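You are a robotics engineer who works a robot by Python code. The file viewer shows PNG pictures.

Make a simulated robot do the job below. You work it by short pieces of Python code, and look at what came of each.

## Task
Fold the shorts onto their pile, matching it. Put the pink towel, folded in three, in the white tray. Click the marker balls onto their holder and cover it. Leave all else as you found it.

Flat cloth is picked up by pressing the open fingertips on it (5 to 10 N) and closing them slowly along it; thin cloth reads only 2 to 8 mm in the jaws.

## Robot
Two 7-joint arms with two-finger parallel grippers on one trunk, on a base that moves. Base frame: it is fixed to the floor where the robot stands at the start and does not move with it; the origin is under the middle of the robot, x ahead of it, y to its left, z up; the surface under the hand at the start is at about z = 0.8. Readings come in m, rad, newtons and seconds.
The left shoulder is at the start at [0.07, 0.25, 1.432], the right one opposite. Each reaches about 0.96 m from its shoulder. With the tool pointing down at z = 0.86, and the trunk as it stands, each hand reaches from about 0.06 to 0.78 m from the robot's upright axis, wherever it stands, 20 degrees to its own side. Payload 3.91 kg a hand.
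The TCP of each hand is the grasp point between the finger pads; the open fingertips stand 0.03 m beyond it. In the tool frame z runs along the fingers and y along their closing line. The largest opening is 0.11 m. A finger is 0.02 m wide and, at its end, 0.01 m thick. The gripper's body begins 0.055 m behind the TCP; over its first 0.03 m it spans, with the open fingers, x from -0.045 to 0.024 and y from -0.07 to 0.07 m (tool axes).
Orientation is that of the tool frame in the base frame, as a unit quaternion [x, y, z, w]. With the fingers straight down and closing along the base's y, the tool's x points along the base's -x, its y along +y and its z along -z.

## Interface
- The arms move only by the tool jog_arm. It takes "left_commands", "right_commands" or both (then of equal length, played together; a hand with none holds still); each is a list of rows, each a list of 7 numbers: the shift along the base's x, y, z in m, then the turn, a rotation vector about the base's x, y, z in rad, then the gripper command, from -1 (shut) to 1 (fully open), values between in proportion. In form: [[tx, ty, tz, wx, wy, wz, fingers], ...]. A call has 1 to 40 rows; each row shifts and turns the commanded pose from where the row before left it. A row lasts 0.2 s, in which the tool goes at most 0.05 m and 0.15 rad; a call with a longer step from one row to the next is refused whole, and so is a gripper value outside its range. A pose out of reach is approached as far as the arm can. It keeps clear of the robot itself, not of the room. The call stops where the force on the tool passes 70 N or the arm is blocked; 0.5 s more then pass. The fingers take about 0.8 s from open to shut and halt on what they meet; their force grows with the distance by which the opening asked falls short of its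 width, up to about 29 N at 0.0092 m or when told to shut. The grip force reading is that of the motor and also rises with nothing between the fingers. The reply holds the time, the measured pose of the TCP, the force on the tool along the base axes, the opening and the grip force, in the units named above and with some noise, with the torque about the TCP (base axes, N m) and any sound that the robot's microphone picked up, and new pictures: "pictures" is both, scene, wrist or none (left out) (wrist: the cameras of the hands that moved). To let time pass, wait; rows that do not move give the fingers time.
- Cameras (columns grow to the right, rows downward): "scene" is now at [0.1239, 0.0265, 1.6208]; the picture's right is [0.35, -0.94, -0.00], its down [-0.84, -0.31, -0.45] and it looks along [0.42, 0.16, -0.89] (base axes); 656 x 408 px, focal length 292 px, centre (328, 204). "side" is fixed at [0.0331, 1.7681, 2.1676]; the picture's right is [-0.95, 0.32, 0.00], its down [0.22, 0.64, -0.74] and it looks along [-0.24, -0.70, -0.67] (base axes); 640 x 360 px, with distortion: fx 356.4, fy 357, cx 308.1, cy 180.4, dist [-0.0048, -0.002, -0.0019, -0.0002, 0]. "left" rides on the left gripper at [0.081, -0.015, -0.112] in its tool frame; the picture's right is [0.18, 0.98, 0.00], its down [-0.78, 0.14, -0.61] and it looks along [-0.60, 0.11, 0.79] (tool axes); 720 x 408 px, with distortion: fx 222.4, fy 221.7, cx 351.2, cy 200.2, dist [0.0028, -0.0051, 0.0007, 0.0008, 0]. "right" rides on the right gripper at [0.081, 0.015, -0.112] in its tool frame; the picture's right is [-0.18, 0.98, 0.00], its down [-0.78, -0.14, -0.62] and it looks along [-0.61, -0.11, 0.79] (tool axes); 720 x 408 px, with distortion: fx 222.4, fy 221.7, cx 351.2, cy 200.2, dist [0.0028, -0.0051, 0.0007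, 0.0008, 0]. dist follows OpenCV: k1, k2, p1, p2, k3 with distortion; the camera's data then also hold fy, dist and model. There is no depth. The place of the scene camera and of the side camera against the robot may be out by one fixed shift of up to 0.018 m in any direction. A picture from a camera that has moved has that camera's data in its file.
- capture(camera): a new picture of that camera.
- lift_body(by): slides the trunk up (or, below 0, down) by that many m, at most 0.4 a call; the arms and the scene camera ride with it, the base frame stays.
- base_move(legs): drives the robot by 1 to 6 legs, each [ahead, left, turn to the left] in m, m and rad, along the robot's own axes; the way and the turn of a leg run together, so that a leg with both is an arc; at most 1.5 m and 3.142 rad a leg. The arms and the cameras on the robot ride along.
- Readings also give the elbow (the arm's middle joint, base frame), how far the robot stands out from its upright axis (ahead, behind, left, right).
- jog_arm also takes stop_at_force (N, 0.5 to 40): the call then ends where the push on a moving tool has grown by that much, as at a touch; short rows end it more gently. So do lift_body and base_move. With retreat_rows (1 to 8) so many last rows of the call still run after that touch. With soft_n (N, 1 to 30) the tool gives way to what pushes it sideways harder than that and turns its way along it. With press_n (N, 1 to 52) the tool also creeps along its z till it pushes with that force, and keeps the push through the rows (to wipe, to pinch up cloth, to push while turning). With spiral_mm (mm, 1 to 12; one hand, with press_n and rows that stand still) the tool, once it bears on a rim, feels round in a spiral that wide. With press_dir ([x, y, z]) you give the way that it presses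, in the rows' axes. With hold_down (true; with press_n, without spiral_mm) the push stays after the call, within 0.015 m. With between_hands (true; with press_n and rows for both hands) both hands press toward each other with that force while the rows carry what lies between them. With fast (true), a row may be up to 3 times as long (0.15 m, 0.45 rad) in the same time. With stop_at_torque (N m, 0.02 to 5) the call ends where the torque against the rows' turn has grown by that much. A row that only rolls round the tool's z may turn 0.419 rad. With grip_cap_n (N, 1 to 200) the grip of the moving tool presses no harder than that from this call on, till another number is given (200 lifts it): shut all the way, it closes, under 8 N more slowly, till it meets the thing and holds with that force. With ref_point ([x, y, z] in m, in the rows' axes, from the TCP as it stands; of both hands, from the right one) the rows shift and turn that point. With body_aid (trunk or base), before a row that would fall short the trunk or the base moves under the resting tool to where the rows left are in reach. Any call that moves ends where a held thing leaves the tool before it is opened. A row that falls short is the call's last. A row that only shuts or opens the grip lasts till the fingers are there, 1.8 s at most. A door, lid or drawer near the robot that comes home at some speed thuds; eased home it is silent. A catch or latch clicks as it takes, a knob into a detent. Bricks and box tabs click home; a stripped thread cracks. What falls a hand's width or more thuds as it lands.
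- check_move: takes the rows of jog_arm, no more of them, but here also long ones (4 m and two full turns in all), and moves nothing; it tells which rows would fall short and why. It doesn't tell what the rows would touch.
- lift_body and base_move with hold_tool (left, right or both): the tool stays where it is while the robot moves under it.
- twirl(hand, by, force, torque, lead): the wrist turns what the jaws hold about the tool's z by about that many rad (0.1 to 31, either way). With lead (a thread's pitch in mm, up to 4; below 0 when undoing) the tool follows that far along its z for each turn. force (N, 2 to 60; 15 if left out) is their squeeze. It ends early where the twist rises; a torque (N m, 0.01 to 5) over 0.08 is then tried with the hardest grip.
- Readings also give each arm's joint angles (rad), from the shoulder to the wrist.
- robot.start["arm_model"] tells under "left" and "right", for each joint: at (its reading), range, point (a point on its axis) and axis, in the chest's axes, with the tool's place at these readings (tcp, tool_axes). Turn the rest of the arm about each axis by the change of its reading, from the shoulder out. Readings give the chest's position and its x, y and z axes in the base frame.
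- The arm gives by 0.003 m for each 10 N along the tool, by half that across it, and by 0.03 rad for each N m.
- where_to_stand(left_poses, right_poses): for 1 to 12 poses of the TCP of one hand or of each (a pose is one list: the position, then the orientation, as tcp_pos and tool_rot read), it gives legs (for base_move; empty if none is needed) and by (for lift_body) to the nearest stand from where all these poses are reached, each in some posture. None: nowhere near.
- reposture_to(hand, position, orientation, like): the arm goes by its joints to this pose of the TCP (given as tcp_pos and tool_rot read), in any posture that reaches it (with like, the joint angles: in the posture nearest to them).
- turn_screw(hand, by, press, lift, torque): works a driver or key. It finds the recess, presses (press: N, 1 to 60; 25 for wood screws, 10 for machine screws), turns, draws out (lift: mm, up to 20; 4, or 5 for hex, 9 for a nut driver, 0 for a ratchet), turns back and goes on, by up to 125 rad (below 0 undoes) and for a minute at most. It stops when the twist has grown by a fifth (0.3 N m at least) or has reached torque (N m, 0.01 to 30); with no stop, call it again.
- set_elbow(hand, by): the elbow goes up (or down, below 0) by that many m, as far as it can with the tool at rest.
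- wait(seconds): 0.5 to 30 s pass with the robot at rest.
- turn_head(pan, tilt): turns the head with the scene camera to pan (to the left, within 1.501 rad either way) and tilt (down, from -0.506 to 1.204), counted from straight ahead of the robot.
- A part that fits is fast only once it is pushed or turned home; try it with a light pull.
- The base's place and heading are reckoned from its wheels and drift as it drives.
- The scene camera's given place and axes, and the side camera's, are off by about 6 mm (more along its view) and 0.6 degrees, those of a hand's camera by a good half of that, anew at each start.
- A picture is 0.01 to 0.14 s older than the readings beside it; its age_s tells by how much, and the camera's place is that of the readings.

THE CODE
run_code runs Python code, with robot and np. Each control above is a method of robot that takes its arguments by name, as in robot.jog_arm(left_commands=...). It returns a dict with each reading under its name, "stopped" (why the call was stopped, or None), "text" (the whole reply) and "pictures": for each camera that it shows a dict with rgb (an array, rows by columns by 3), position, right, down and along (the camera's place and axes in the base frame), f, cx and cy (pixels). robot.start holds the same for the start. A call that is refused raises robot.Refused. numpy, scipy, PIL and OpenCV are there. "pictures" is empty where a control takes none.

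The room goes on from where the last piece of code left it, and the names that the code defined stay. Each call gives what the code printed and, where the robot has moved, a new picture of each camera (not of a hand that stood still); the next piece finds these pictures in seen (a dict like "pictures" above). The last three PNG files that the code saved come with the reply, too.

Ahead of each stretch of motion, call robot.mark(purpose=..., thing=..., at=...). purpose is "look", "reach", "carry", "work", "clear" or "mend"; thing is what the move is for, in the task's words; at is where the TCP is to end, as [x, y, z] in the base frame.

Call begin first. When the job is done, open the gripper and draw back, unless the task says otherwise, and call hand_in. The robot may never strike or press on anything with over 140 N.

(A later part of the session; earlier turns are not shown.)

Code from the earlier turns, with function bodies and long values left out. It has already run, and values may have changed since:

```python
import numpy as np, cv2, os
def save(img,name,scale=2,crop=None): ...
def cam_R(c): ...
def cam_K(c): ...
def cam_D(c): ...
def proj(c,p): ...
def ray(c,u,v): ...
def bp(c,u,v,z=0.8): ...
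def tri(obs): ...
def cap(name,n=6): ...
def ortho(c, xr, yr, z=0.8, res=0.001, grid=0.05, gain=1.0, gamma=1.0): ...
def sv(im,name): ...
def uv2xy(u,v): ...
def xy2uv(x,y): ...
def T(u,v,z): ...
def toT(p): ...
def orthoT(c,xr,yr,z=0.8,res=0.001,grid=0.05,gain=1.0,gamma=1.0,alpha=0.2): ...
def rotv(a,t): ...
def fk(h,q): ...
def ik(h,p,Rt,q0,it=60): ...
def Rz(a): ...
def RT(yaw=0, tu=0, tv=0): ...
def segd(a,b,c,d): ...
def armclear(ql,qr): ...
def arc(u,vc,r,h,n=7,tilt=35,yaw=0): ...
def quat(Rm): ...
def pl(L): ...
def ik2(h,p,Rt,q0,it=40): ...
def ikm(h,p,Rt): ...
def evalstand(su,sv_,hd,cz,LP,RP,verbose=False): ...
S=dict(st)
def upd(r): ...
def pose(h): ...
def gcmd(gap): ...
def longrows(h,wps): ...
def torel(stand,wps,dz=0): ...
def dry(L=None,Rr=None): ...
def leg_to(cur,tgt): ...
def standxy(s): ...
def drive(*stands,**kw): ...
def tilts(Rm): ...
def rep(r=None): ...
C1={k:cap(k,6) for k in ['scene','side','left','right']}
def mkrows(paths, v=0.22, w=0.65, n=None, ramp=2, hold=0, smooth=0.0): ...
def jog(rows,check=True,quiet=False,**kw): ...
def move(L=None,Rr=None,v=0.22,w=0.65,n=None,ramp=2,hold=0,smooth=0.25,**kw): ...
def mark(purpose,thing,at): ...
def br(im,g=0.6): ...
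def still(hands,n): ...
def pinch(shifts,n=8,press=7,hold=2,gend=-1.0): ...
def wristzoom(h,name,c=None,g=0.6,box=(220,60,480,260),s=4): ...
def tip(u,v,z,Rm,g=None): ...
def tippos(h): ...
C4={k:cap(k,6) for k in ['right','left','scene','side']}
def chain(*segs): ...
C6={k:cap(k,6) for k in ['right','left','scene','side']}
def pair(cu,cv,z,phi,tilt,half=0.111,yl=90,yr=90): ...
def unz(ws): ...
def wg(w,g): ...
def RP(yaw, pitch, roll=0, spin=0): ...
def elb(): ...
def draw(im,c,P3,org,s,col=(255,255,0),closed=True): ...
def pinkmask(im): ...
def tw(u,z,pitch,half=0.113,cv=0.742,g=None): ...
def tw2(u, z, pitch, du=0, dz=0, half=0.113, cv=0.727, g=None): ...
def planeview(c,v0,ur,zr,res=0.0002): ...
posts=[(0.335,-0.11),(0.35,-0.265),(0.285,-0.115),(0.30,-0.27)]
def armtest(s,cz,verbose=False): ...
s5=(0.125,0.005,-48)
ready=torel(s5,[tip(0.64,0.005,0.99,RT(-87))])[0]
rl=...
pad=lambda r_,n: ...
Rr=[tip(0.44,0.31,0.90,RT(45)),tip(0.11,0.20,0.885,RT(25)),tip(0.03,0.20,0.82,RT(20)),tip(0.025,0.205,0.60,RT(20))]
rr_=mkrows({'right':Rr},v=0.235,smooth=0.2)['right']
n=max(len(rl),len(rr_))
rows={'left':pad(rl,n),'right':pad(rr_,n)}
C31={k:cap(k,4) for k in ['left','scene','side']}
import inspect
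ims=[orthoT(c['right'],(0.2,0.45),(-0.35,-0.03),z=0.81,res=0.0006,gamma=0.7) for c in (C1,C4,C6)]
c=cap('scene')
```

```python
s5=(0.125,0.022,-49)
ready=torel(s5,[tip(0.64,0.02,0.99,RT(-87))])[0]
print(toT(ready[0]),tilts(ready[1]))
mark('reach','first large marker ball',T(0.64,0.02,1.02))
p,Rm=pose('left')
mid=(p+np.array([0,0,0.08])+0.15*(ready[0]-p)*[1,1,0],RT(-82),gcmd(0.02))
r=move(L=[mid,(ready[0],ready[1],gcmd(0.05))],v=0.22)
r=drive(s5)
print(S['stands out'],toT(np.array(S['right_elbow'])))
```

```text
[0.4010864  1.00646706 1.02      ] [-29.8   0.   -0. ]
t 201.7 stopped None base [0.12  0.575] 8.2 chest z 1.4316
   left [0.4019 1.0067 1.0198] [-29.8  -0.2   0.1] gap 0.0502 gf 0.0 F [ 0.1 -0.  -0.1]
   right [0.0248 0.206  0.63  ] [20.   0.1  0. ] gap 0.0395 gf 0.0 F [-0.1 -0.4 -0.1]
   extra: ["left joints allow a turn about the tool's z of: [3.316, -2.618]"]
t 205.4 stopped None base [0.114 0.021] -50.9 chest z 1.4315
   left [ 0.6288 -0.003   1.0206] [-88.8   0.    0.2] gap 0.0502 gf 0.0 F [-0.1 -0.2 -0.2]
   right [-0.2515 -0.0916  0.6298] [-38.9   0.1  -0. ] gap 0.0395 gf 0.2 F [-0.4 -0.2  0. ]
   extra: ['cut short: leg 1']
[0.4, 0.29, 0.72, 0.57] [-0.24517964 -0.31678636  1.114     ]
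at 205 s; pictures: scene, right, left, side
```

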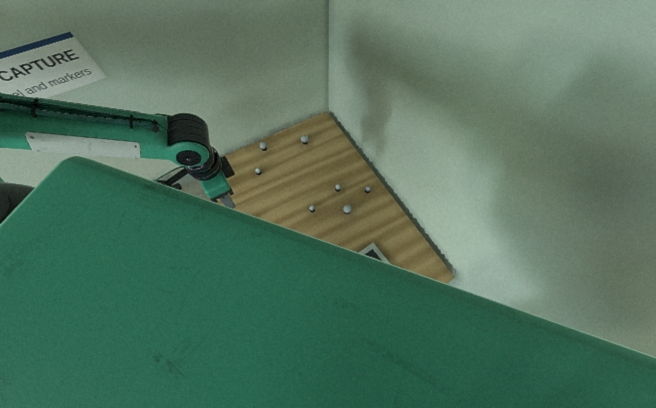

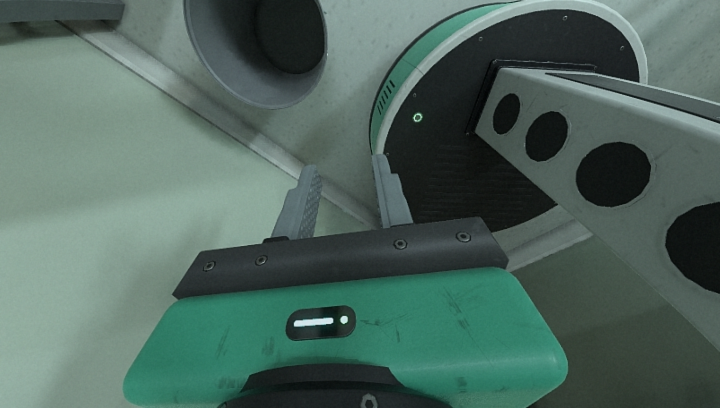

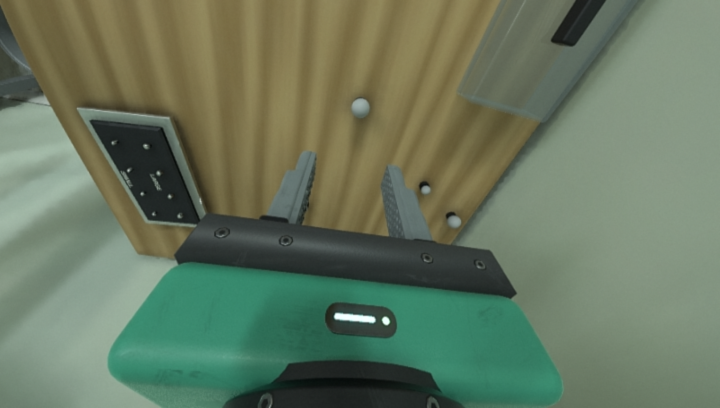

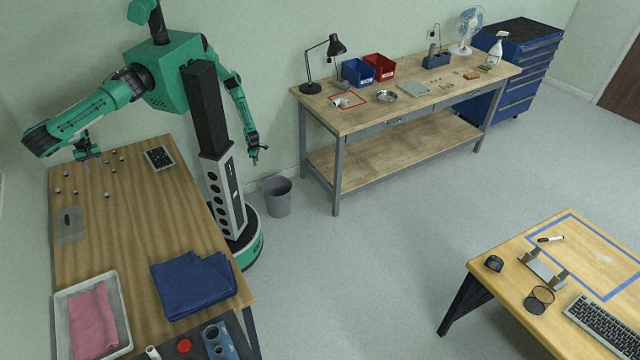

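```python
print(r['text'])
C32={k:cap(k,8) for k in ['left','scene','side']}
c=C32['left']
print(toT(np.array(c['position'])))
save(br(c['rgb'],0.8),'l.png',2)
sv(orthoT(C32['scene'],(0.25,0.95),(-0.45,0.1),z=0.82,res=0.0007,gamma=0.7),'sc.png')
sv(orthoT(c,(0.2,0.95),(-0.35,0.3),z=0.82,res=0.0007,gamma=0.7),'lo.png')
```

```text
clock: 205.4
left_tcp_pos: [0.6184, 0.1138, 1.0206]
left_tool_rot: [0.63, 0.777, -0.001, -0.001]
left_contact_force: [-0.1, -0.2, -0.2]
left_torque: [0.01, -0.01, 0.02]
left_finger_gap: 0.0502
left_grip_force: 0.0
left_joint angles: [1.091, 1.417, -1.796, 2.239, 1.035, -1.091, 0.302]
left_elbow: [0.6318, 0.4389, 1.3909]
right_tcp_pos: [-0.2301, -0.1367, 0.6298]
right_tool_rot: [0.244, 0.97, 0.001, 0.0]
right_contact_force: [-0.4, -0.3, 0.0]
right_torque: [0.03, -0.06, -0.01]
right_finger_gap: 0.0395
right_grip_force: 0.2
right_joint angles: [-0.094, 0.688, -2.037, 1.203, -0.611, -0.698, 2.234]
right_elbow: [-0.1821, -0.3568, 1.114]
trunk travel left (down, up): [-0.867, 0.073]
robot x, y, heading: [0.1079, 0.0415, -0.702]
stands out: [0.4, 0.29, 0.72, 0.57]
chest position: [0.1121, 0.0369, 1.4315]
chest axes: [[0.764, -0.6452, -0.0012], [0.6452, 0.764, 0.0002], [0.0008, -0.0009, 1.0]]
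head pan, tilt: [0.36, 1.105]
cut short: leg 1
[0.61363712 0.07792293 1.1327    ]
at 205 s; pictures: l.png, sc.png, lo.png
```

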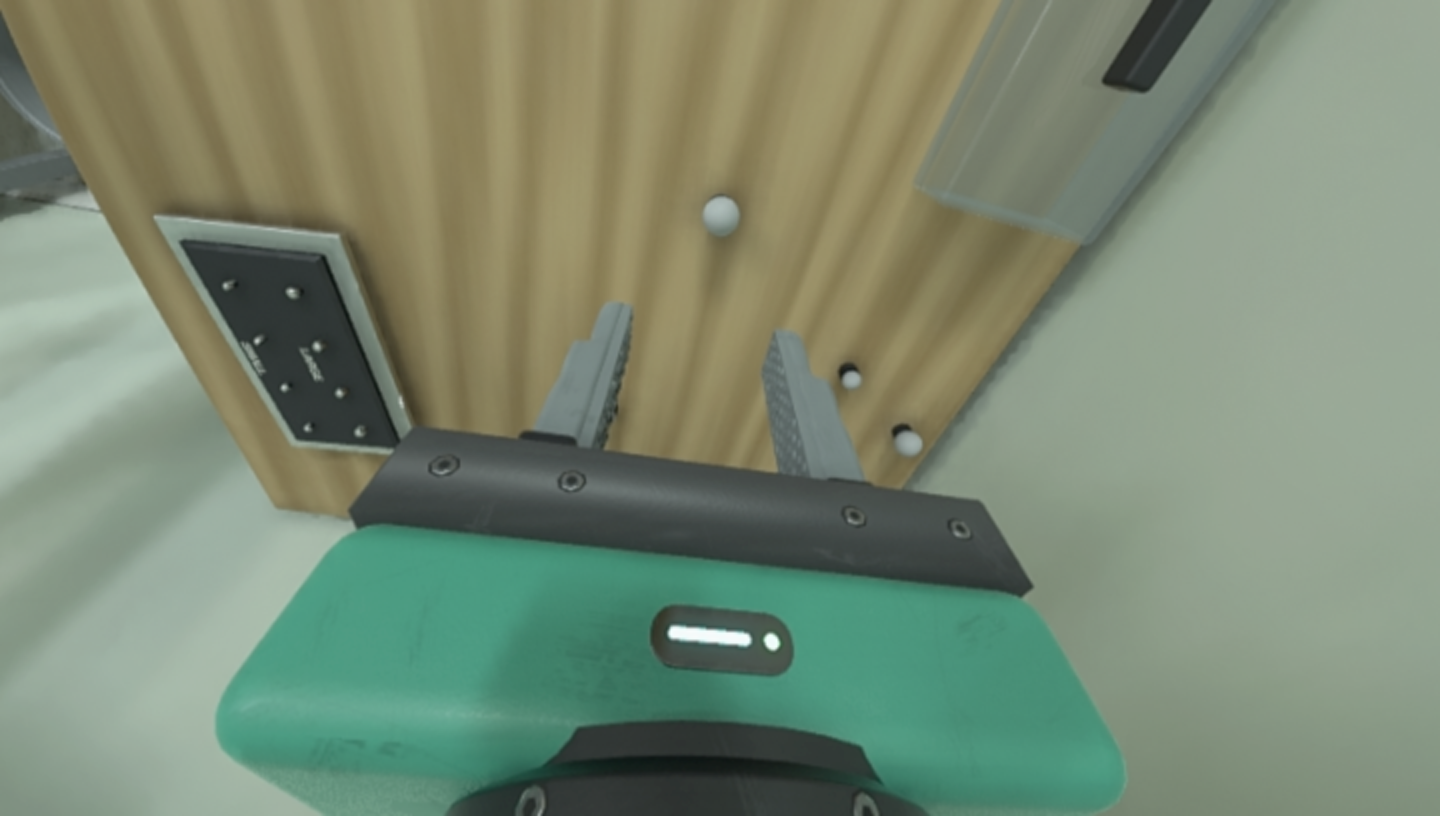

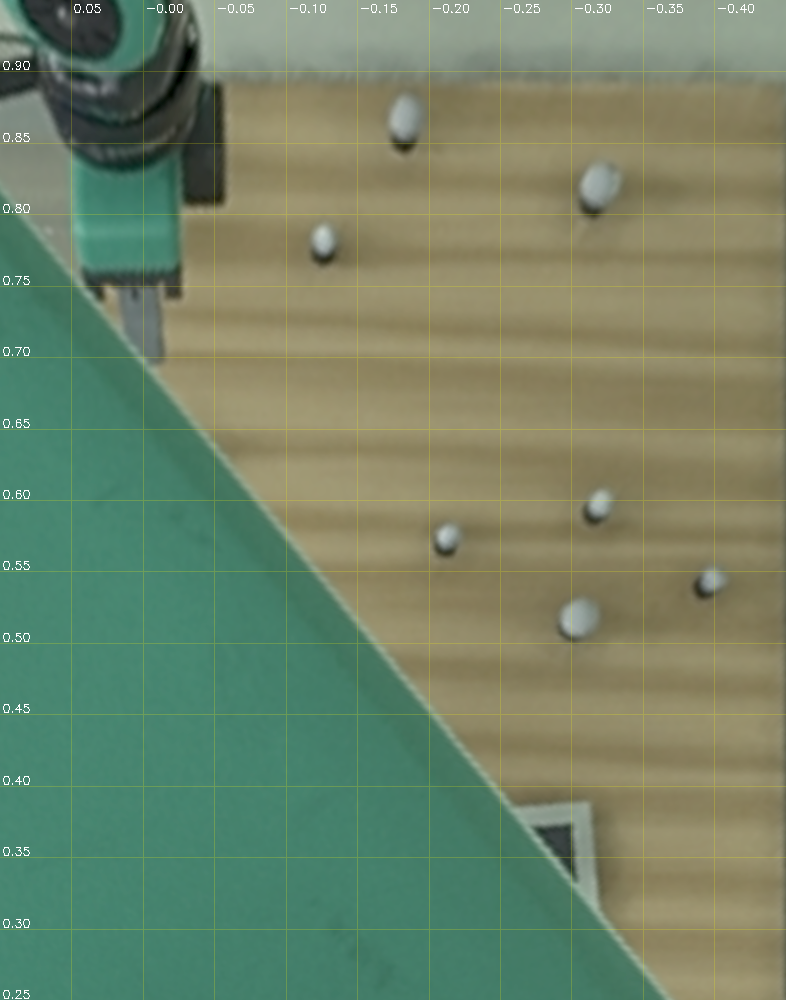

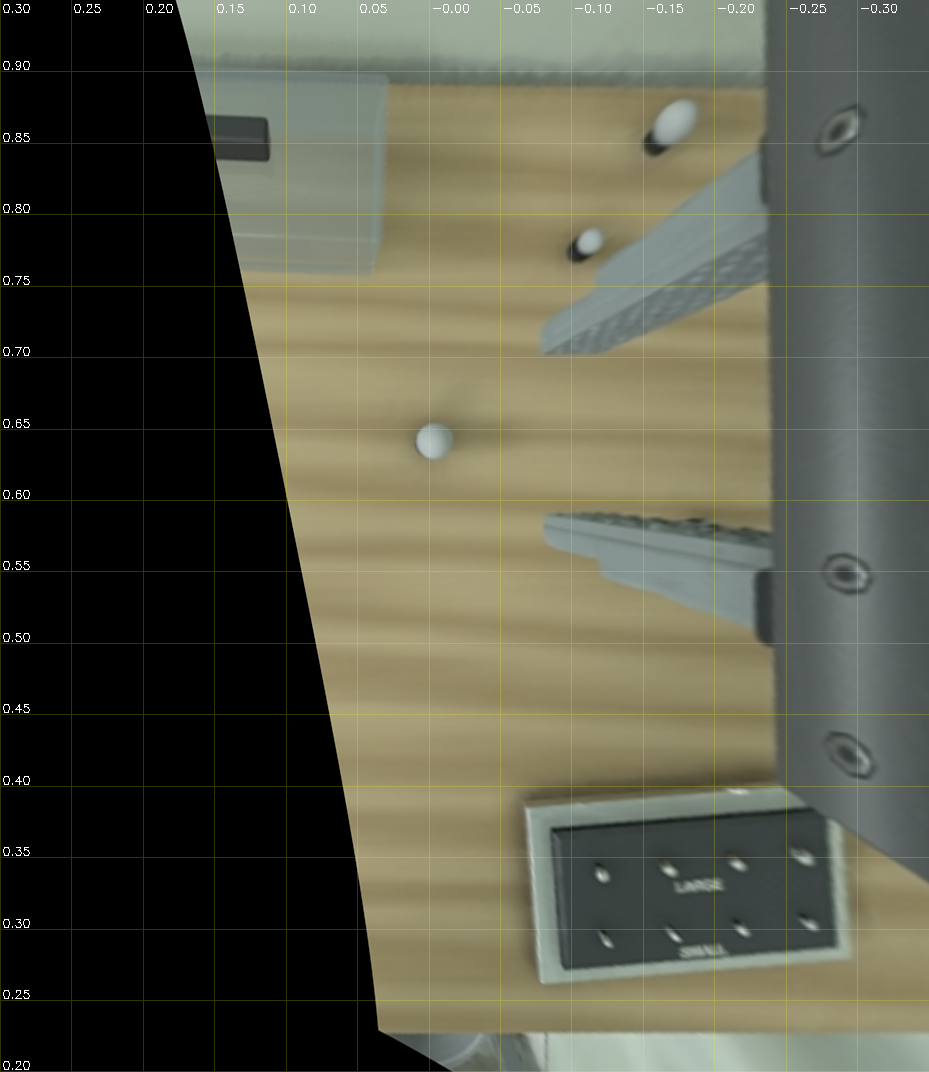

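```python
from scipy.ndimage import map_coordinates, gaussian_filter1d
from scipy.optimize import least_squares
def fitsph(c,P0,rad,span=3.5,it=4,name=None,s=10,mask=None,wch=(1,1,1.5)):
    pos=np.array(c['position']);d=np.array(P0)-pos;D=np.linalg.norm(d);d/=D;a=np.arcsin(rad/D)
    im=c['rgb'].astype(float);px=1/c['f']
    for k in range(it):
        e1=np.cross(d,c['down']);e1/=np.linalg.norm(e1);e2=np.cross(d,e1)
        ph=np.linspace(0,2*np.pi,72,endpoint=False);sp=span if k<2 else 2.0
        offs=np.arange(-sp,sp+.01,0.125)*px;obs=[];wt=[];pts=[]
        for f_ in ph:
            t=np.cos(f_)*e1+np.sin(f_)*e2
            rr=np.cos(a+offs)[:,None]*d+np.sin(a+offs)[:,None]*t
            uv=proj(c,pos+rr*D)
            if mask is not None and not mask(uv[len(uv)//2]-proj(c,pos+d*D)[0]): continue
            pr=np.stack([map_coordinates(im[...,j],[uv[:,1],uv[:,0]],order=3,prefilter=False) for j in range(3)],1)*wch
            g=np.linalg.norm(gaussian_filter1d(pr,2,axis=0,order=1,mode='nearest'),axis=1);i=g.argmax()
            if i<2 or i>len(g)-3: continue
            obs.append((f_,offs[i]));wt.append(g[i]);pts.append(uv[i])
        o=np.array(obs);w=np.sqrt(np.minimum(np.array(wt),np.percentile(wt,60)));w/=w.max()
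        res=least_squares(lambda x:w*(x[0]+x[1]*np.cos(o[:,0])+x[2]*np.sin(o[:,0])-o[:,1]/px),[0,0,0],loss='cauchy',f_scale=0.25)
        x=res.x*px;a+=x[0];d=d+x[1]*e1+x[2]*e2;d/=np.linalg.norm(d)
    ctr=proj(c,pos+d*D)[0];out=dict(d=d,a=a,pos=pos,uv=ctr,mad=float(np.median(np.abs(res.fun))),n=len(o))
    rp=int(a/px*1.6+10);x0,y0=int(ctr[0])-rp,int(ctr[1])-rp
    pad_=cv2.copyMakeBorder(c['rgb'],60,60,60,60,cv2.BORDER_CONSTANT)
    z=cv2.resize(br(pad_[y0+60:y0+60+2*rp,x0+60:x0+60+2*rp],0.8),None,fx=s,fy=s,interpolation=cv2.INTER_CUBIC)
    ring=pos+D*(np.cos(a)*d+np.sin(a)*(np.cos(ph)[:,None]*e1+np.sin(ph)[:,None]*e2));draw(z,c,ring,(x0,y0),s,(255,0,0))
    for p_ in pts: cv2.circle(z,tuple(np.round((p_-[x0,y0]+.5)*s-.5).astype(int)),1,(0,0,255),-1)
    out['im']=z
    if name: sv(z,name)
    return out
def atz(f,z): return f['pos']+f['d']*(z-f['pos'][2])/f['d'][2]
def trid(fs):
    A_=np.zeros((3,3));b=np.zeros(3)
    for f in fs:
        M=np.eye(3)-np.outer(f['d'],f['d']);A_+=M;b+=M@f['pos']
    p=np.linalg.solve(A_,b)
    return p,[round(1000*np.linalg.norm(np.cross(p-f['pos'],f['d'])),2) for f in fs]
def hs(ims,h=None):
    h=h or max(i.shape[0] for i in ims)
    return np.hstack([cv2.resize(i,(int(i.shape[1]*h/i.shape[0]),h),interpolation=cv2.INTER_AREA) for i in ims])
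c=C32['left'];ims=[];F32={}
for nm,px_,z,rad in [('L1',(360.3,107.8),0.826,0.0125),('S1',(425.5,189.5),0.818,0.008),('L2',(454,221),0.826,0.0125)]:
    f=fitsph(c,bp(c,*px_,z),rad);F32[nm]=f;P=atz(f,z);print(nm,toT(P).round(4),'dia',round(2*np.linalg.norm(P-f['pos'])*np.sin(f['a']),4),f['mad'],f['n']);ims.append(f['im'])
sv(hs(ims),'sph.png')
save(br(c['rgb'],0.6),'hold.png',8,(70,100,210,235))
save(br(c['rgb'],0.8),'b.png',12,(405,170,475,240))
```

```text
L1 [ 0.6411 -0.0021  0.826 ] dia 0.0234 0.09232091241369847 72
S1 [ 0.7821 -0.1137  0.818 ] dia 0.0141 0.004242617330062289 72
L2 [ 0.8597 -0.167   0.826 ] dia 0.0222 0.12511200237460093 72
at 205 s; pictures: sph.png, hold.png, b.png
```

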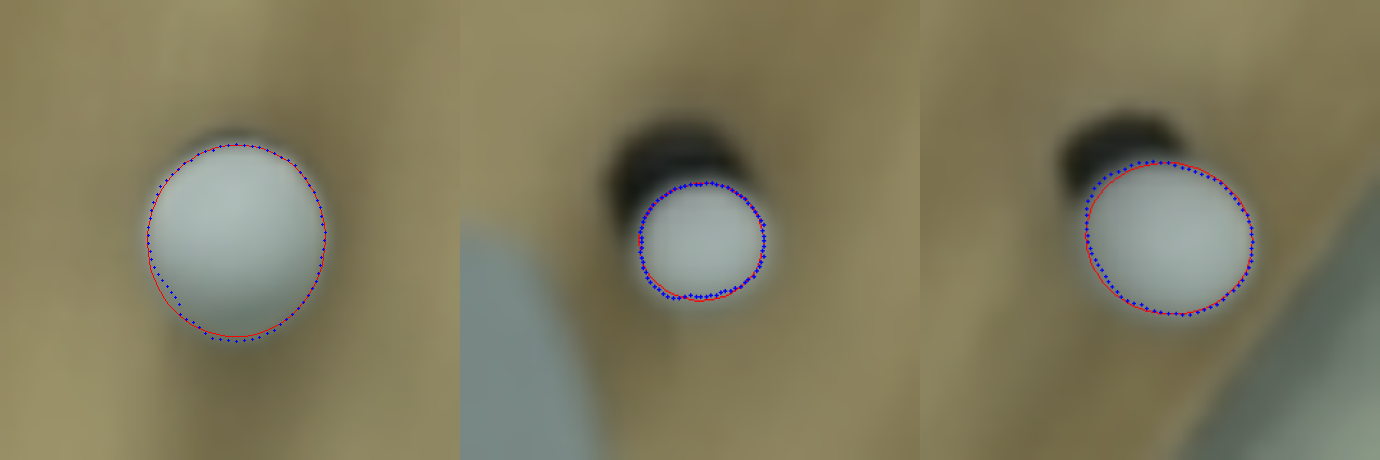

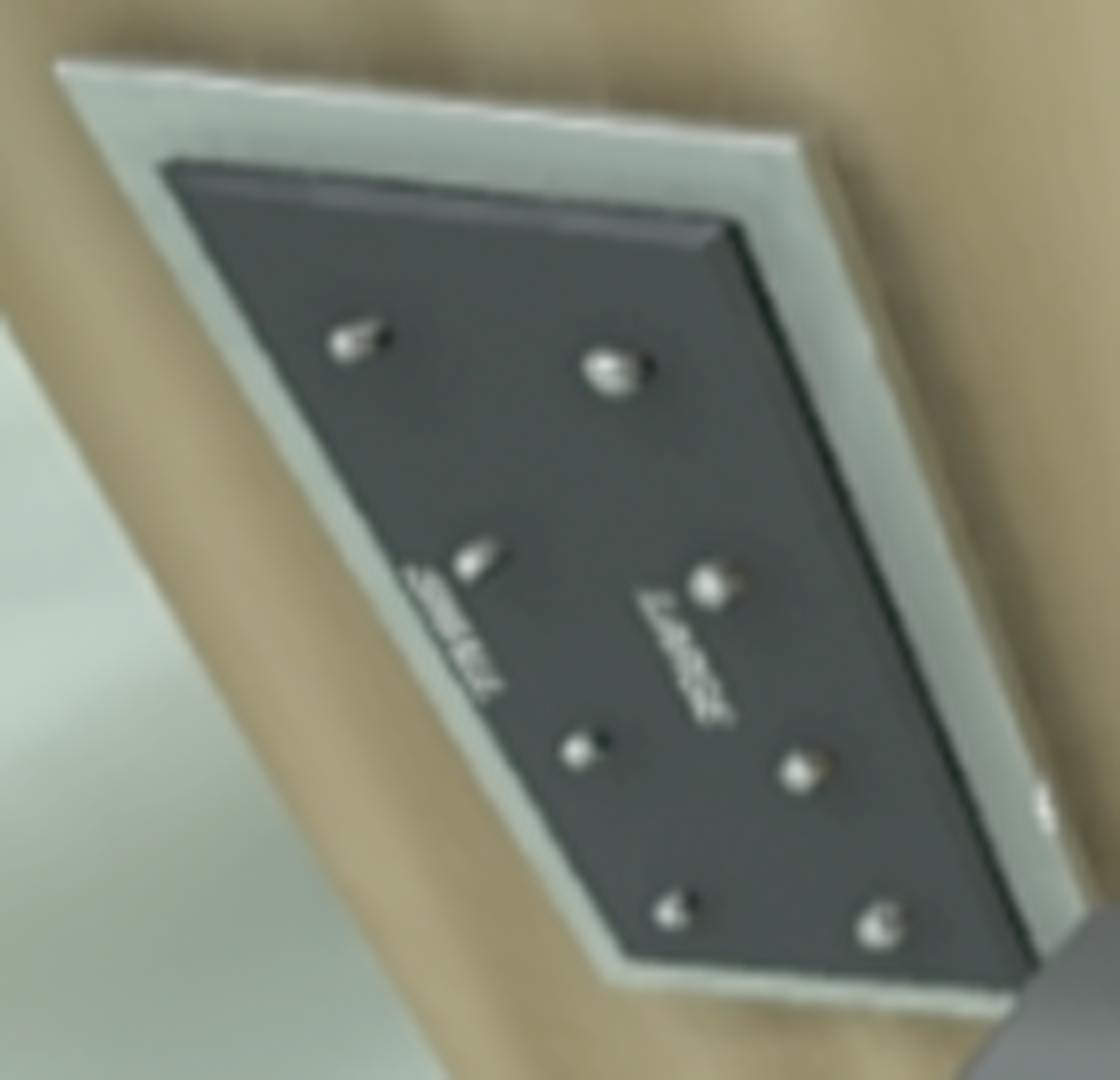

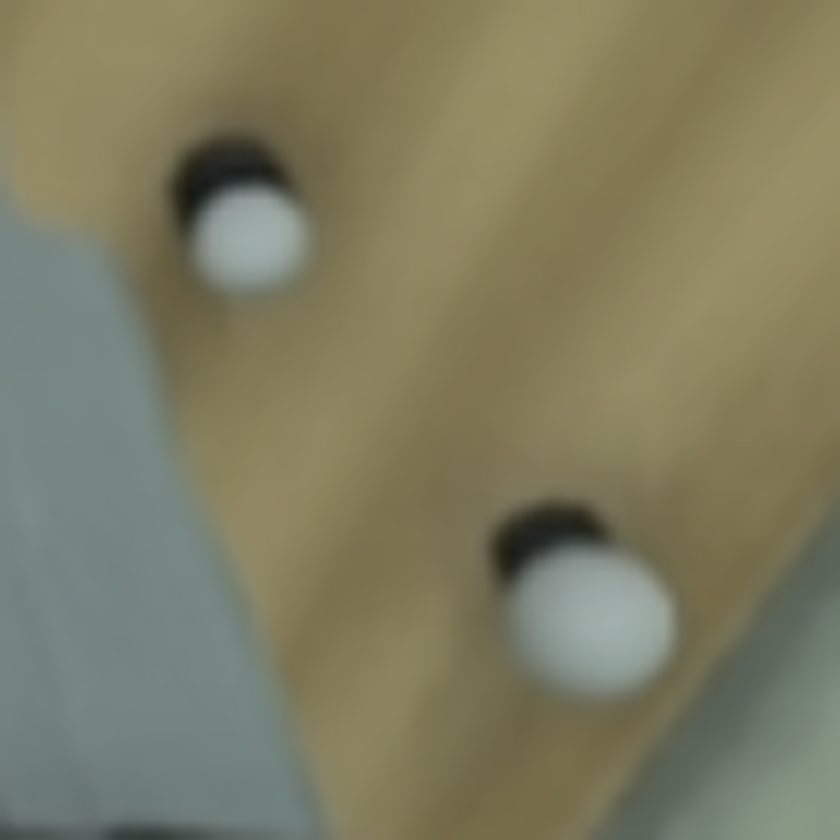

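```python
RB=RT(-87)
mark('reach','large marker ball',T(0.641,-0.002,0.843))
r=move(L=[tip(0.641,-0.002,0.85,RB,gcmd(0.044))],v=0.18)
c=cap('left',8);C33=c
f=fitsph(c,atz(F32['L1'],0.826),0.012,name='sph.png',s=8)
P,e=trid([F32['L1'],f]);print(toT(P).round(4),e,'dia',2*np.linalg.norm(P-f['pos'])*np.sin(f['a']),f['mad'])
F33=f
save(br(c['rgb'],0.8),'l.png',2)
save(br(c['rgb'],0.7),'lz.png',6,(270,100,440,240))
```

```text
t 207.1 stopped None base [0.114 0.021] -50.9 chest z 1.432
   left [ 0.6411 -0.0012  0.8799] [-87.4   0.    0.2] gap 0.0442 gf 0.0 F [-0.2 -0.3  0. ]
   right [-0.2512 -0.0914  0.6299] [-38.8   0.1  -0. ] gap 0.0395 gf 0.0 F [-0.1  0.  -0.5]
   extra: ["left joints allow a turn about the tool's z of: [3.665, -2.793]"]
[ 0.6418 -0.0045  0.817 ] [np.float64(0.09), np.float64(0.09)] dia 0.024444171593406245 0.10432595770507097
at 207 s; pictures: scene, left, side, sph.png, l.png, lz.png
```

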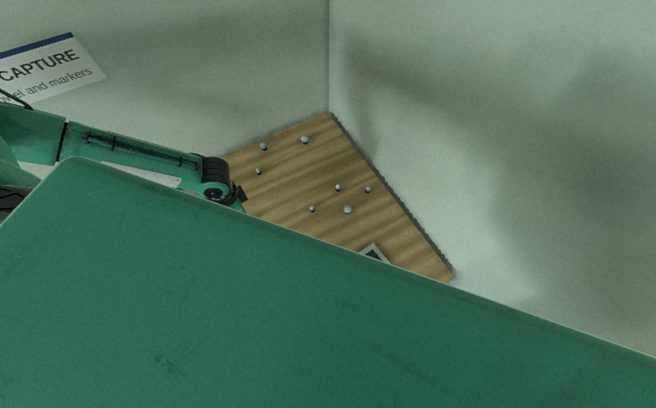

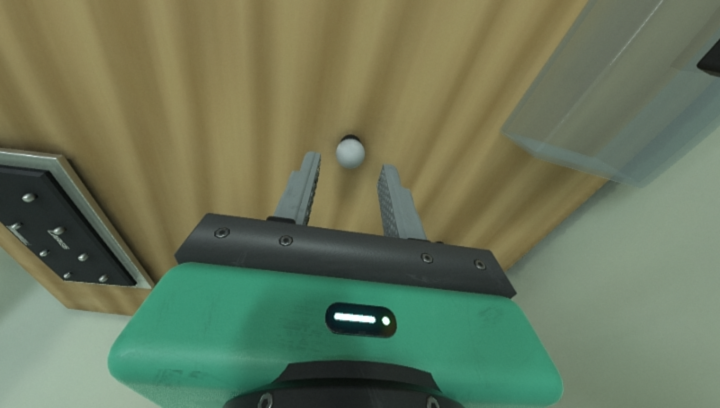

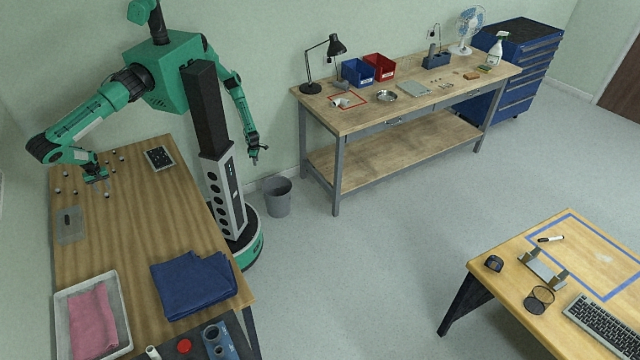

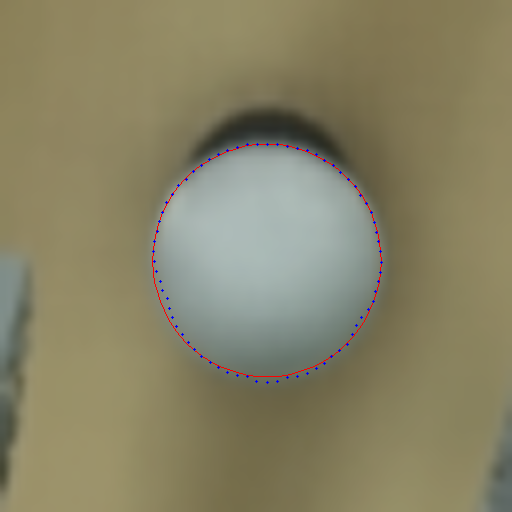

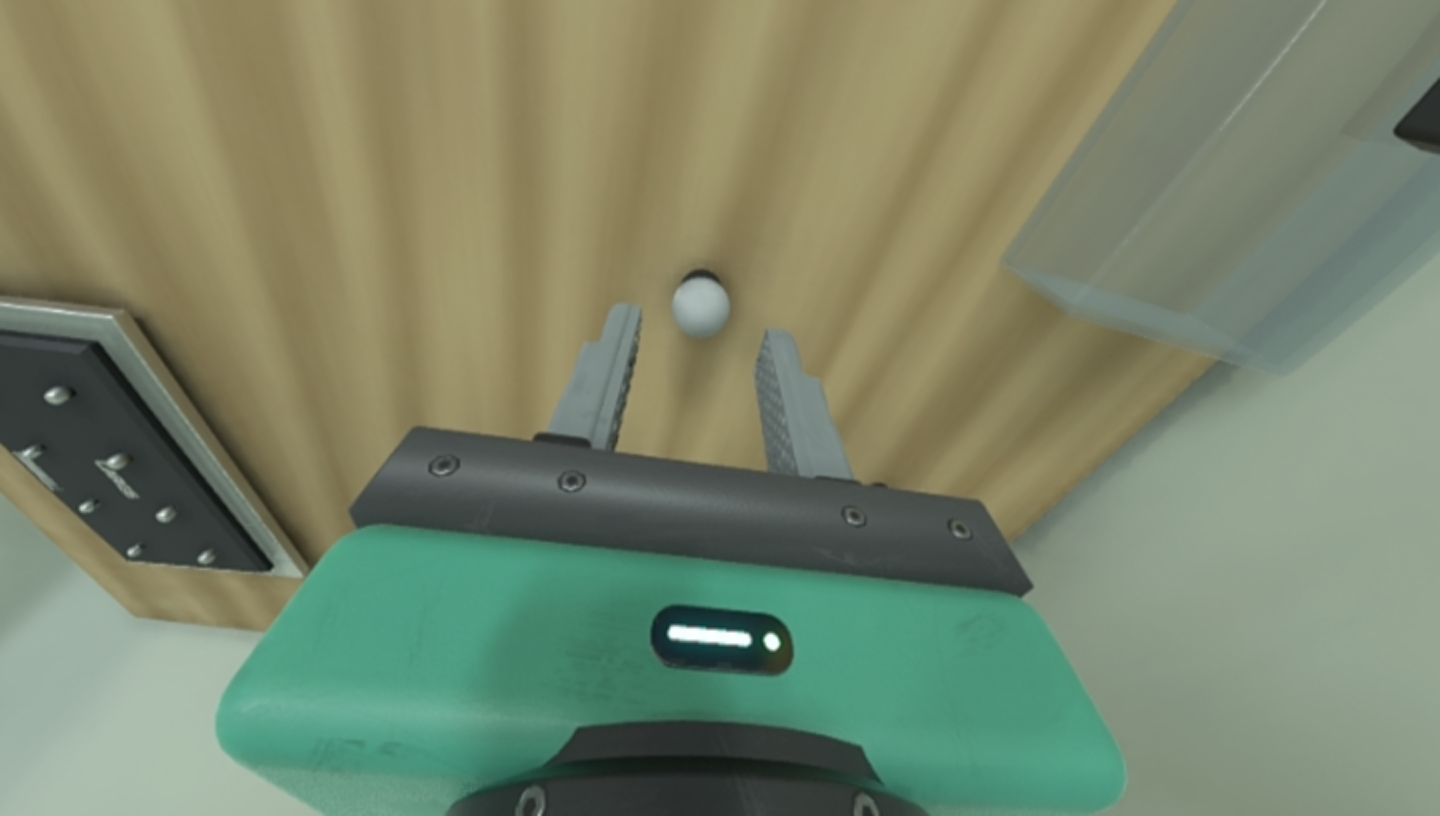

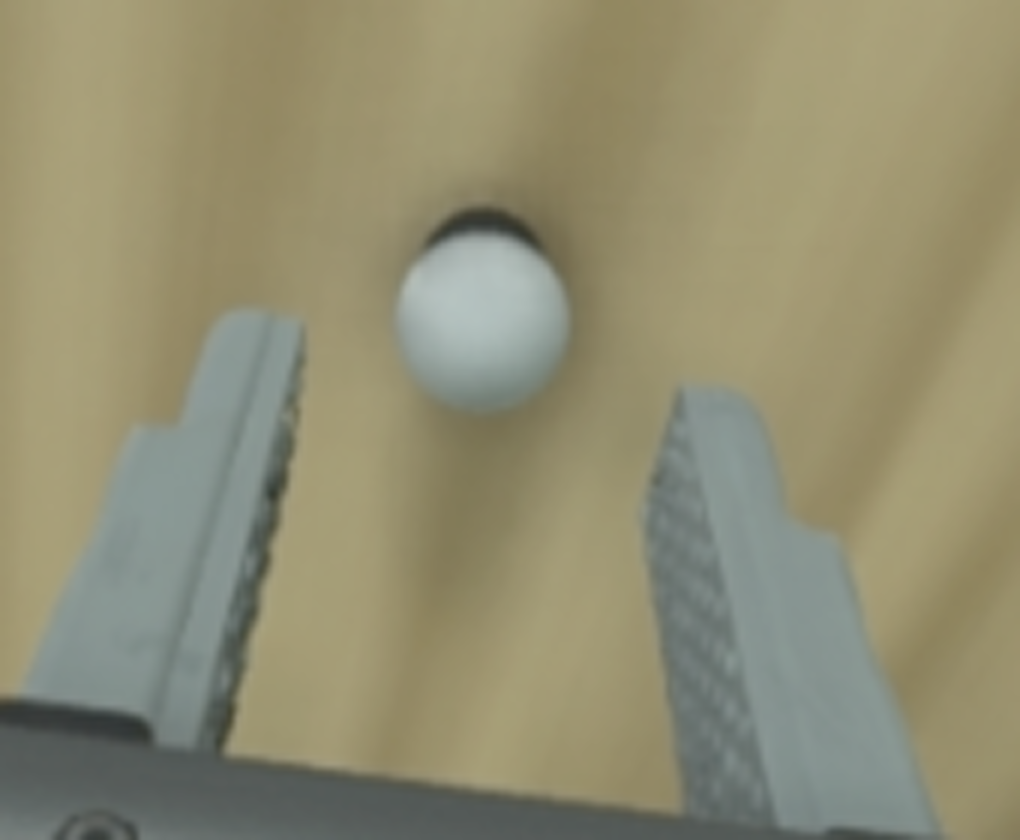

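```python
def fingers(c,gap=None):
    p,Rm=pose('left');g=(gap or S['left_finger_gap'])/2;out=[]
    for sy in(-1,1):
        out.append(np.array([p+Rm@[x,sy*g,z] for x,z in[(0.01,-0.02),(0.01,0.03),(-0.01,0.03),(-0.01,-0.02)]]))
    return out
z=cv2.resize(br(c['rgb'],0.7)[100:240,270:440],None,fx=6,fy=6,interpolation=cv2.INTER_CUBIC)
for F_ in fingers(c): draw(z,c,F_,(270,100),6,(255,0,0));print(proj(c,F_).round(1))
sv(z,'lz.png')
for dia in(0.024,0.025,0.0254):
    for f in (F32['L1'],F33):
        print(dia,toT(f['pos']+f['d']*dia/2/np.sin(f['a'])).round(4))
# with the scene / earlier views: L2 and S1 from left + scene
cs=C32['scene']
save(br(cs['rgb'],0.7),'s.png',8,(245,125,385,225))
```

```text
[[310.4 194.7]
 [320.8 151.8]
 [318.2 176. ]
 [308.  222.3]]
[[392.9 206.4]
 [382.5 162. ]
 [375.7 184.7]
 [383.  231.9]]
0.024 [ 0.6418 -0.004   0.8186]
0.024 [ 0.6414 -0.0029  0.8201]
0.025 [ 0.6429 -0.0074  0.8055]
0.025 [ 0.6421 -0.0064  0.813 ]
0.0254 [ 0.6434 -0.0088  0.8002]
0.0254 [ 0.6424 -0.0077  0.8101]
at 207 s; pictures: lz.png, s.png
```

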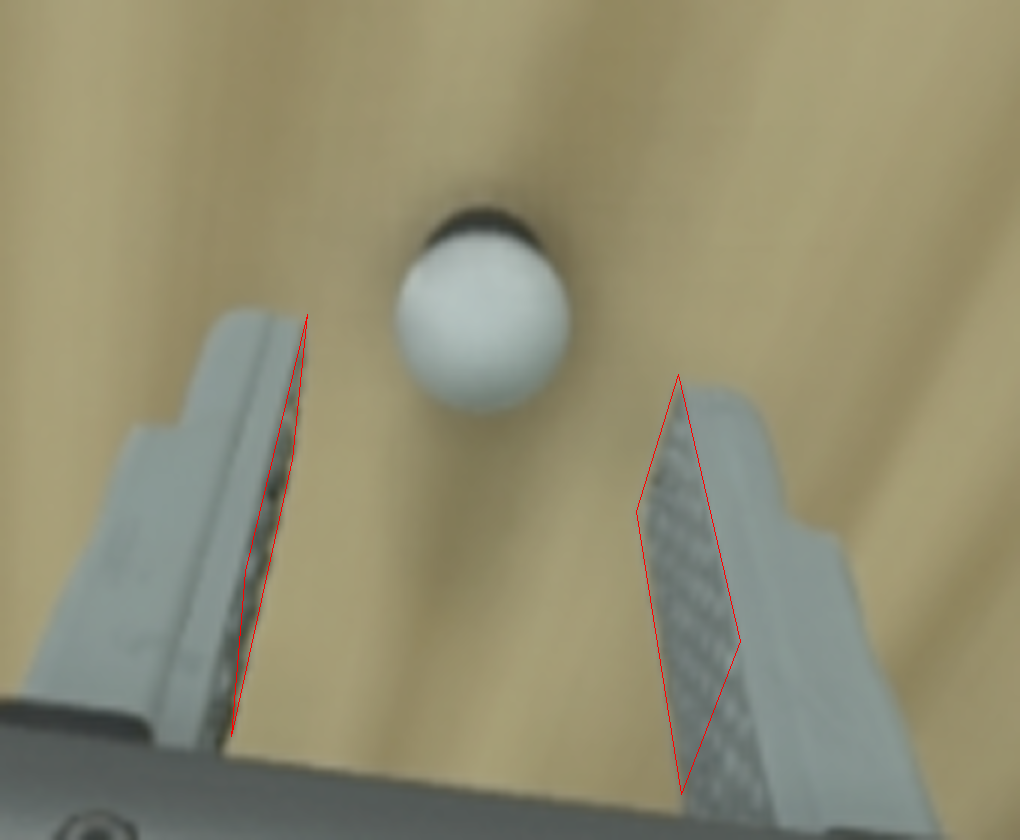

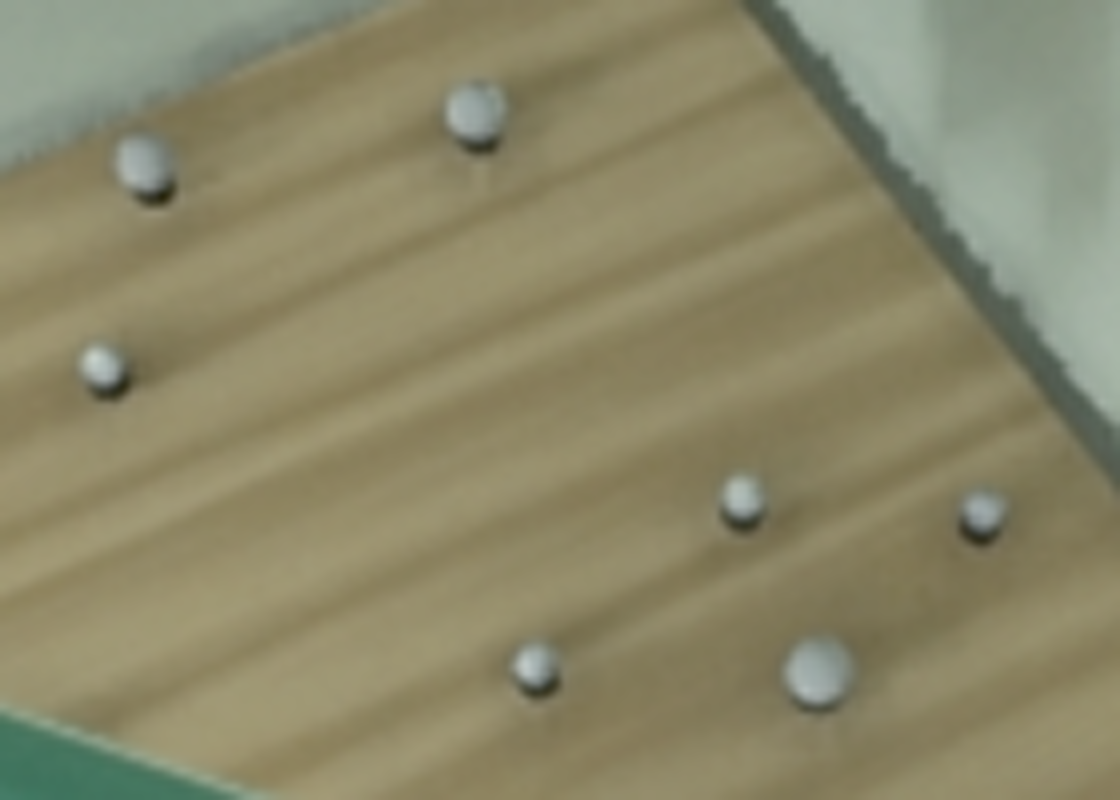

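```python
def intool(P):
    p,Rm=pose('left');return Rm.T@(P-p)
r=move(L=[tip(0.6413,-0.003,0.811,RB,gcmd(0.036))],v=0.08,hold=1)
c=cap('left',8);C34=c
f=fitsph(c,atz(F33,0.822),0.012,name='sph.png',s=8);F34=f
for fs in ([F32['L1'],F33,f],[F33,f]):
    P,e=trid(fs);print(toT(P).round(4),e,'dia',2*np.linalg.norm(P-f['pos'])*np.sin(f['a']),f['mad'],'tool',intool(P).round(4))
def lz(c,name='lz.png',box=(280,120,420,240),s=7,g=0.7,extra=None):
    z=cv2.resize(br(c['rgb'],g)[box[1]:box[3],box[0]:box[2]],None,fx=s,fy=s,interpolation=cv2.INTER_CUBIC)
    if extra is not None:
        for E in extra: draw(z,c,E,box[:2],s,(255,0,0))
    if name: sv(z,name)
    return z
lz(c,extra=fingers(c));
```

```text
t 208.4 stopped None base [0.114 0.021] -50.9 chest z 1.432
   left [ 0.6411 -0.0033  0.841 ] [-86.7  -0.1  -0.1] gap 0.0361 gf 0.1 F [ 0.2 -0.  -0.1]
   right [-0.2512 -0.0914  0.63  ] [-38.9   0.1  -0. ] gap 0.0395 gf 0.1 F [-0.1  0.  -0.6]
   extra: ["left joints allow a turn about the tool's z of: [3.665, -2.793]"]
[ 0.6418 -0.0045  0.8169] [np.float64(0.11), np.float64(0.07), np.float64(0.04)] dia 0.024727971583206977 0.13190063244475136 tool [-0.0012  0.0006  0.0241]
[ 0.6417 -0.0045  0.8169] [np.float64(0.02), np.float64(0.02)] dia 0.02472764422709269 0.13190063244475136 tool [-0.0012  0.0005  0.0241]
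at 208 s; pictures: scene, left, side, sph.png, lz.png
```

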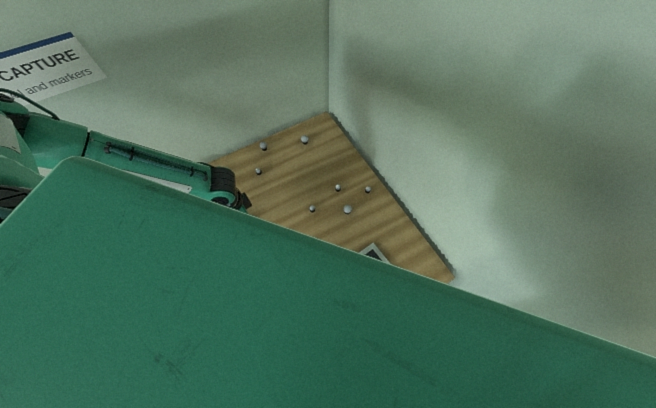

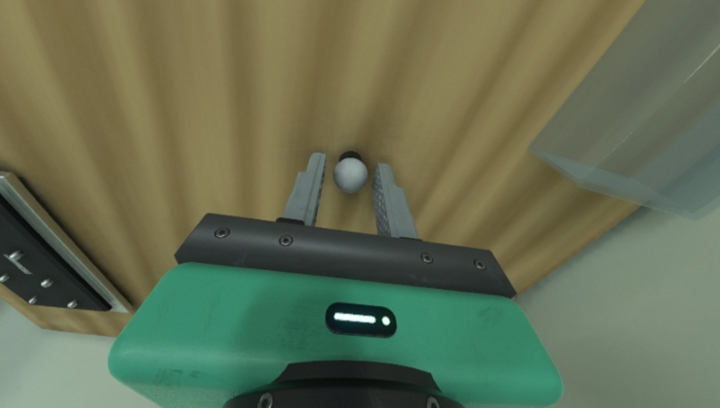

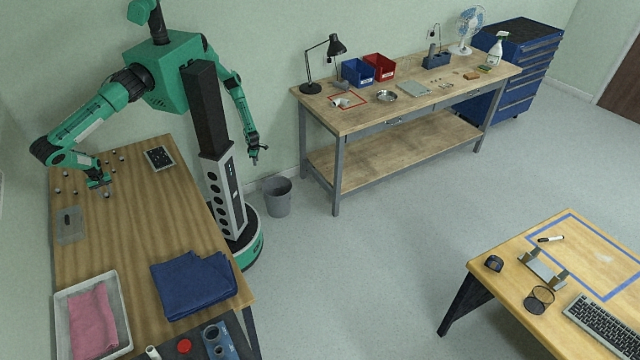

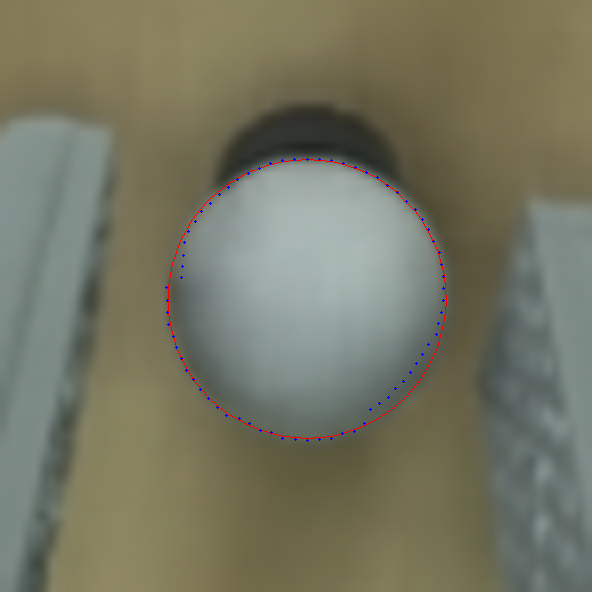

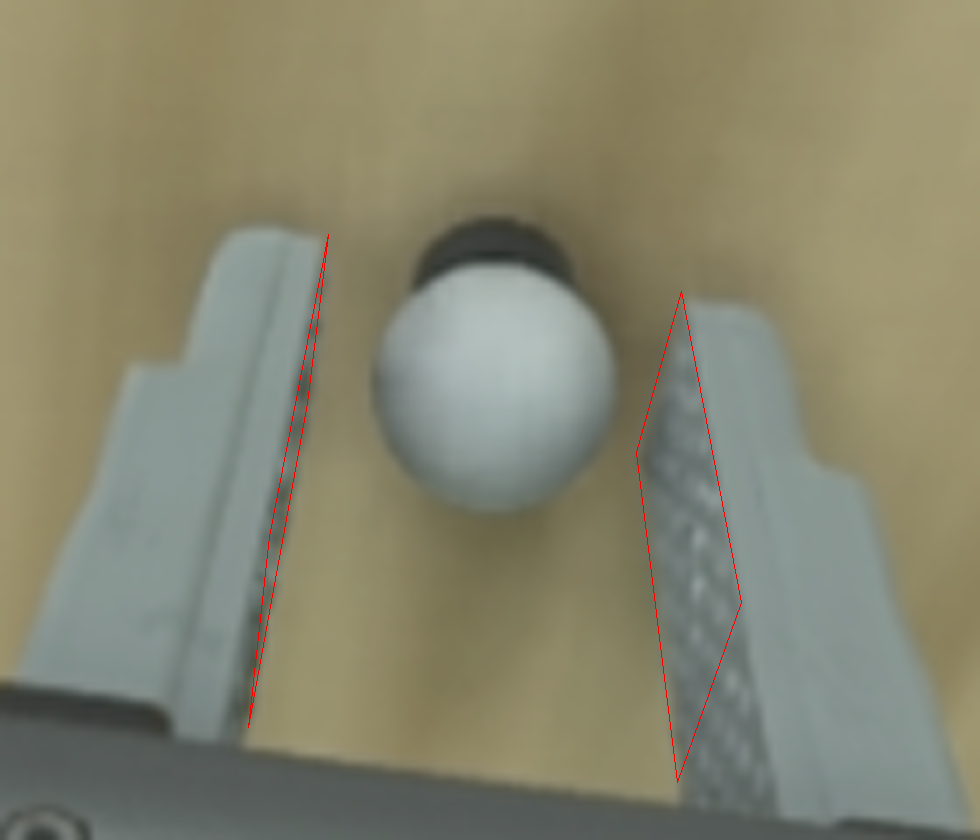

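```python
P,_=trid([F32['L1'],F33,F34]);PL1=P
def fitfoot(c,P,z0,r0,arc=70,fixr=None):
    # bottom rim of the black foot, on the camera's side; centre is under P
    im=c['rgb'].astype(float).mean(2);cp=np.array(c['position']);a0=np.arctan2(cp[1]-P[1],cp[0]-P[0]);pts=[]
    for it in range(2):
        pts=[]
        for a in a0+np.radians(np.linspace(-arc,arc,29)):
            rr=r0+np.arange(-0.003,0.003,0.00005);uv=proj(c,np.c_[P[0]+rr*np.cos(a),P[1]+rr*np.sin(a),np.full(len(rr),z0)])
            g=gaussian_filter1d(map_coordinates(im,[uv[:,1],uv[:,0]],order=3,prefilter=False),3,order=1,mode='nearest');pts.append(uv[g.argmax()])
        ds=np.array([ray(c,*q) for q in pts])
        def res(x):
            X=cp+ds*((x[0]-cp[2])/ds[:,2])[:,None];return 1000*(np.linalg.norm(X[:,:2]-P[:2]-np.array([-np.sin(a0),np.cos(a0)])*x[2],axis=1)-(fixr or x[1]))
        s=least_squares(res,[z0,r0,0],loss='cauchy',f_scale=0.2,x_scale=0.001);z0,r0=s.x[:2]
    return s.x.round(4),np.abs(s.fun).mean().round(2)
print(fitfoot(C34,P,0.797,0.009,80),fitfoot(C33,P,0.797,0.009,55))
for r_ in (0.008,0.0085,0.009,0.0095): print(r_,fitfoot(C34,P,0.797,r_,60,r_),fitfoot(C33,P,0.797,r_,45,r_))
```

```text
(array([ 7.965e-01,  9.200e-03, -1.000e-04]), np.float64(0.05)) (array([7.976e-01, 9.400e-03, 1.000e-04]), np.float64(0.04))
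0.008 (array([ 7.935e-01, -7.855e-01, -1.000e-04]), np.float64(0.18)) (array([7.936e-01, 8.700e-03, 1.000e-04]), np.float64(0.11))
0.0085 (array([ 7.947e-01,  7.200e-03, -1.000e-04]), np.float64(0.12)) (array([7.949e-01, 8.500e-03, 1.000e-04]), np.float64(0.08))
0.009 (array([ 7.958e-01,  8.800e-03, -1.000e-04]), np.float64(0.07)) (array([7.963e-01, 9.000e-03, 1.000e-04]), np.float64(0.05))
0.0095 (array([ 7.971e-01,  9.500e-03, -1.000e-04]), np.float64(0.07)) (array([7.978e-01, 9.400e-03, 1.000e-04]), np.float64(0.04))
at 208 s; pictures: none, as the robot has not moved
```

```python
p,Rm=pose('left');t=intool(PL1)
d=Rm@np.array([t[0],t[1]-0.0002,0]);d[2]=-0.005
rows=[[*(d/2),0,0,0,gcmd(0.033)],[*(d/2),0,0,0,gcmd(0.030)],[0,0,0,0,0,0,gcmd(0.027)],[0,0,0,0,0,0,-1]]
r=jog({'left':[[float(x) for x in q] for q in rows]},grip_cap_n=26)
c=cap('left',8);C35=c
f=fitsph(c,PL1,0.01236,name='sph.png',s=8);F35=f
P=atz(f,PL1[2]);print(toT(P).round(4),intool(P).round(4),2*np.linalg.norm(P-f['pos'])*np.sin(f['a']),f['uv'],f['mad'])
print(fitfoot(c,P,0.797,0.009,70))
lz(c,extra=fingers(c));
```

```text
t 209.9 stopped None base [0.114 0.021] -50.9 chest z 1.432
   left [ 0.6414 -0.0042  0.8357] [-86.9  -0.3  -0.3] gap 0.0229 gf 24.8 F [ 0.2 -0.1 -0.1]
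   right [-0.2512 -0.0913  0.63  ] [-38.9   0.1  -0. ] gap 0.0395 gf 0.0 F [-0.2 -0.1 -0.5]
   extra: ["left joints allow a turn about the tool's z of: [3.665, -2.793]"]
[ 0.6415 -0.0046  0.8169] [-0.0004  0.      0.0188] 0.02483187282503454 [349.85505227 177.74348469] 0.22125195418083443
(array([0.7963, 0.0092, 0.    ]), np.float64(0.24))
at 210 s; pictures: scene, left, side, sph.png, lz.png
```

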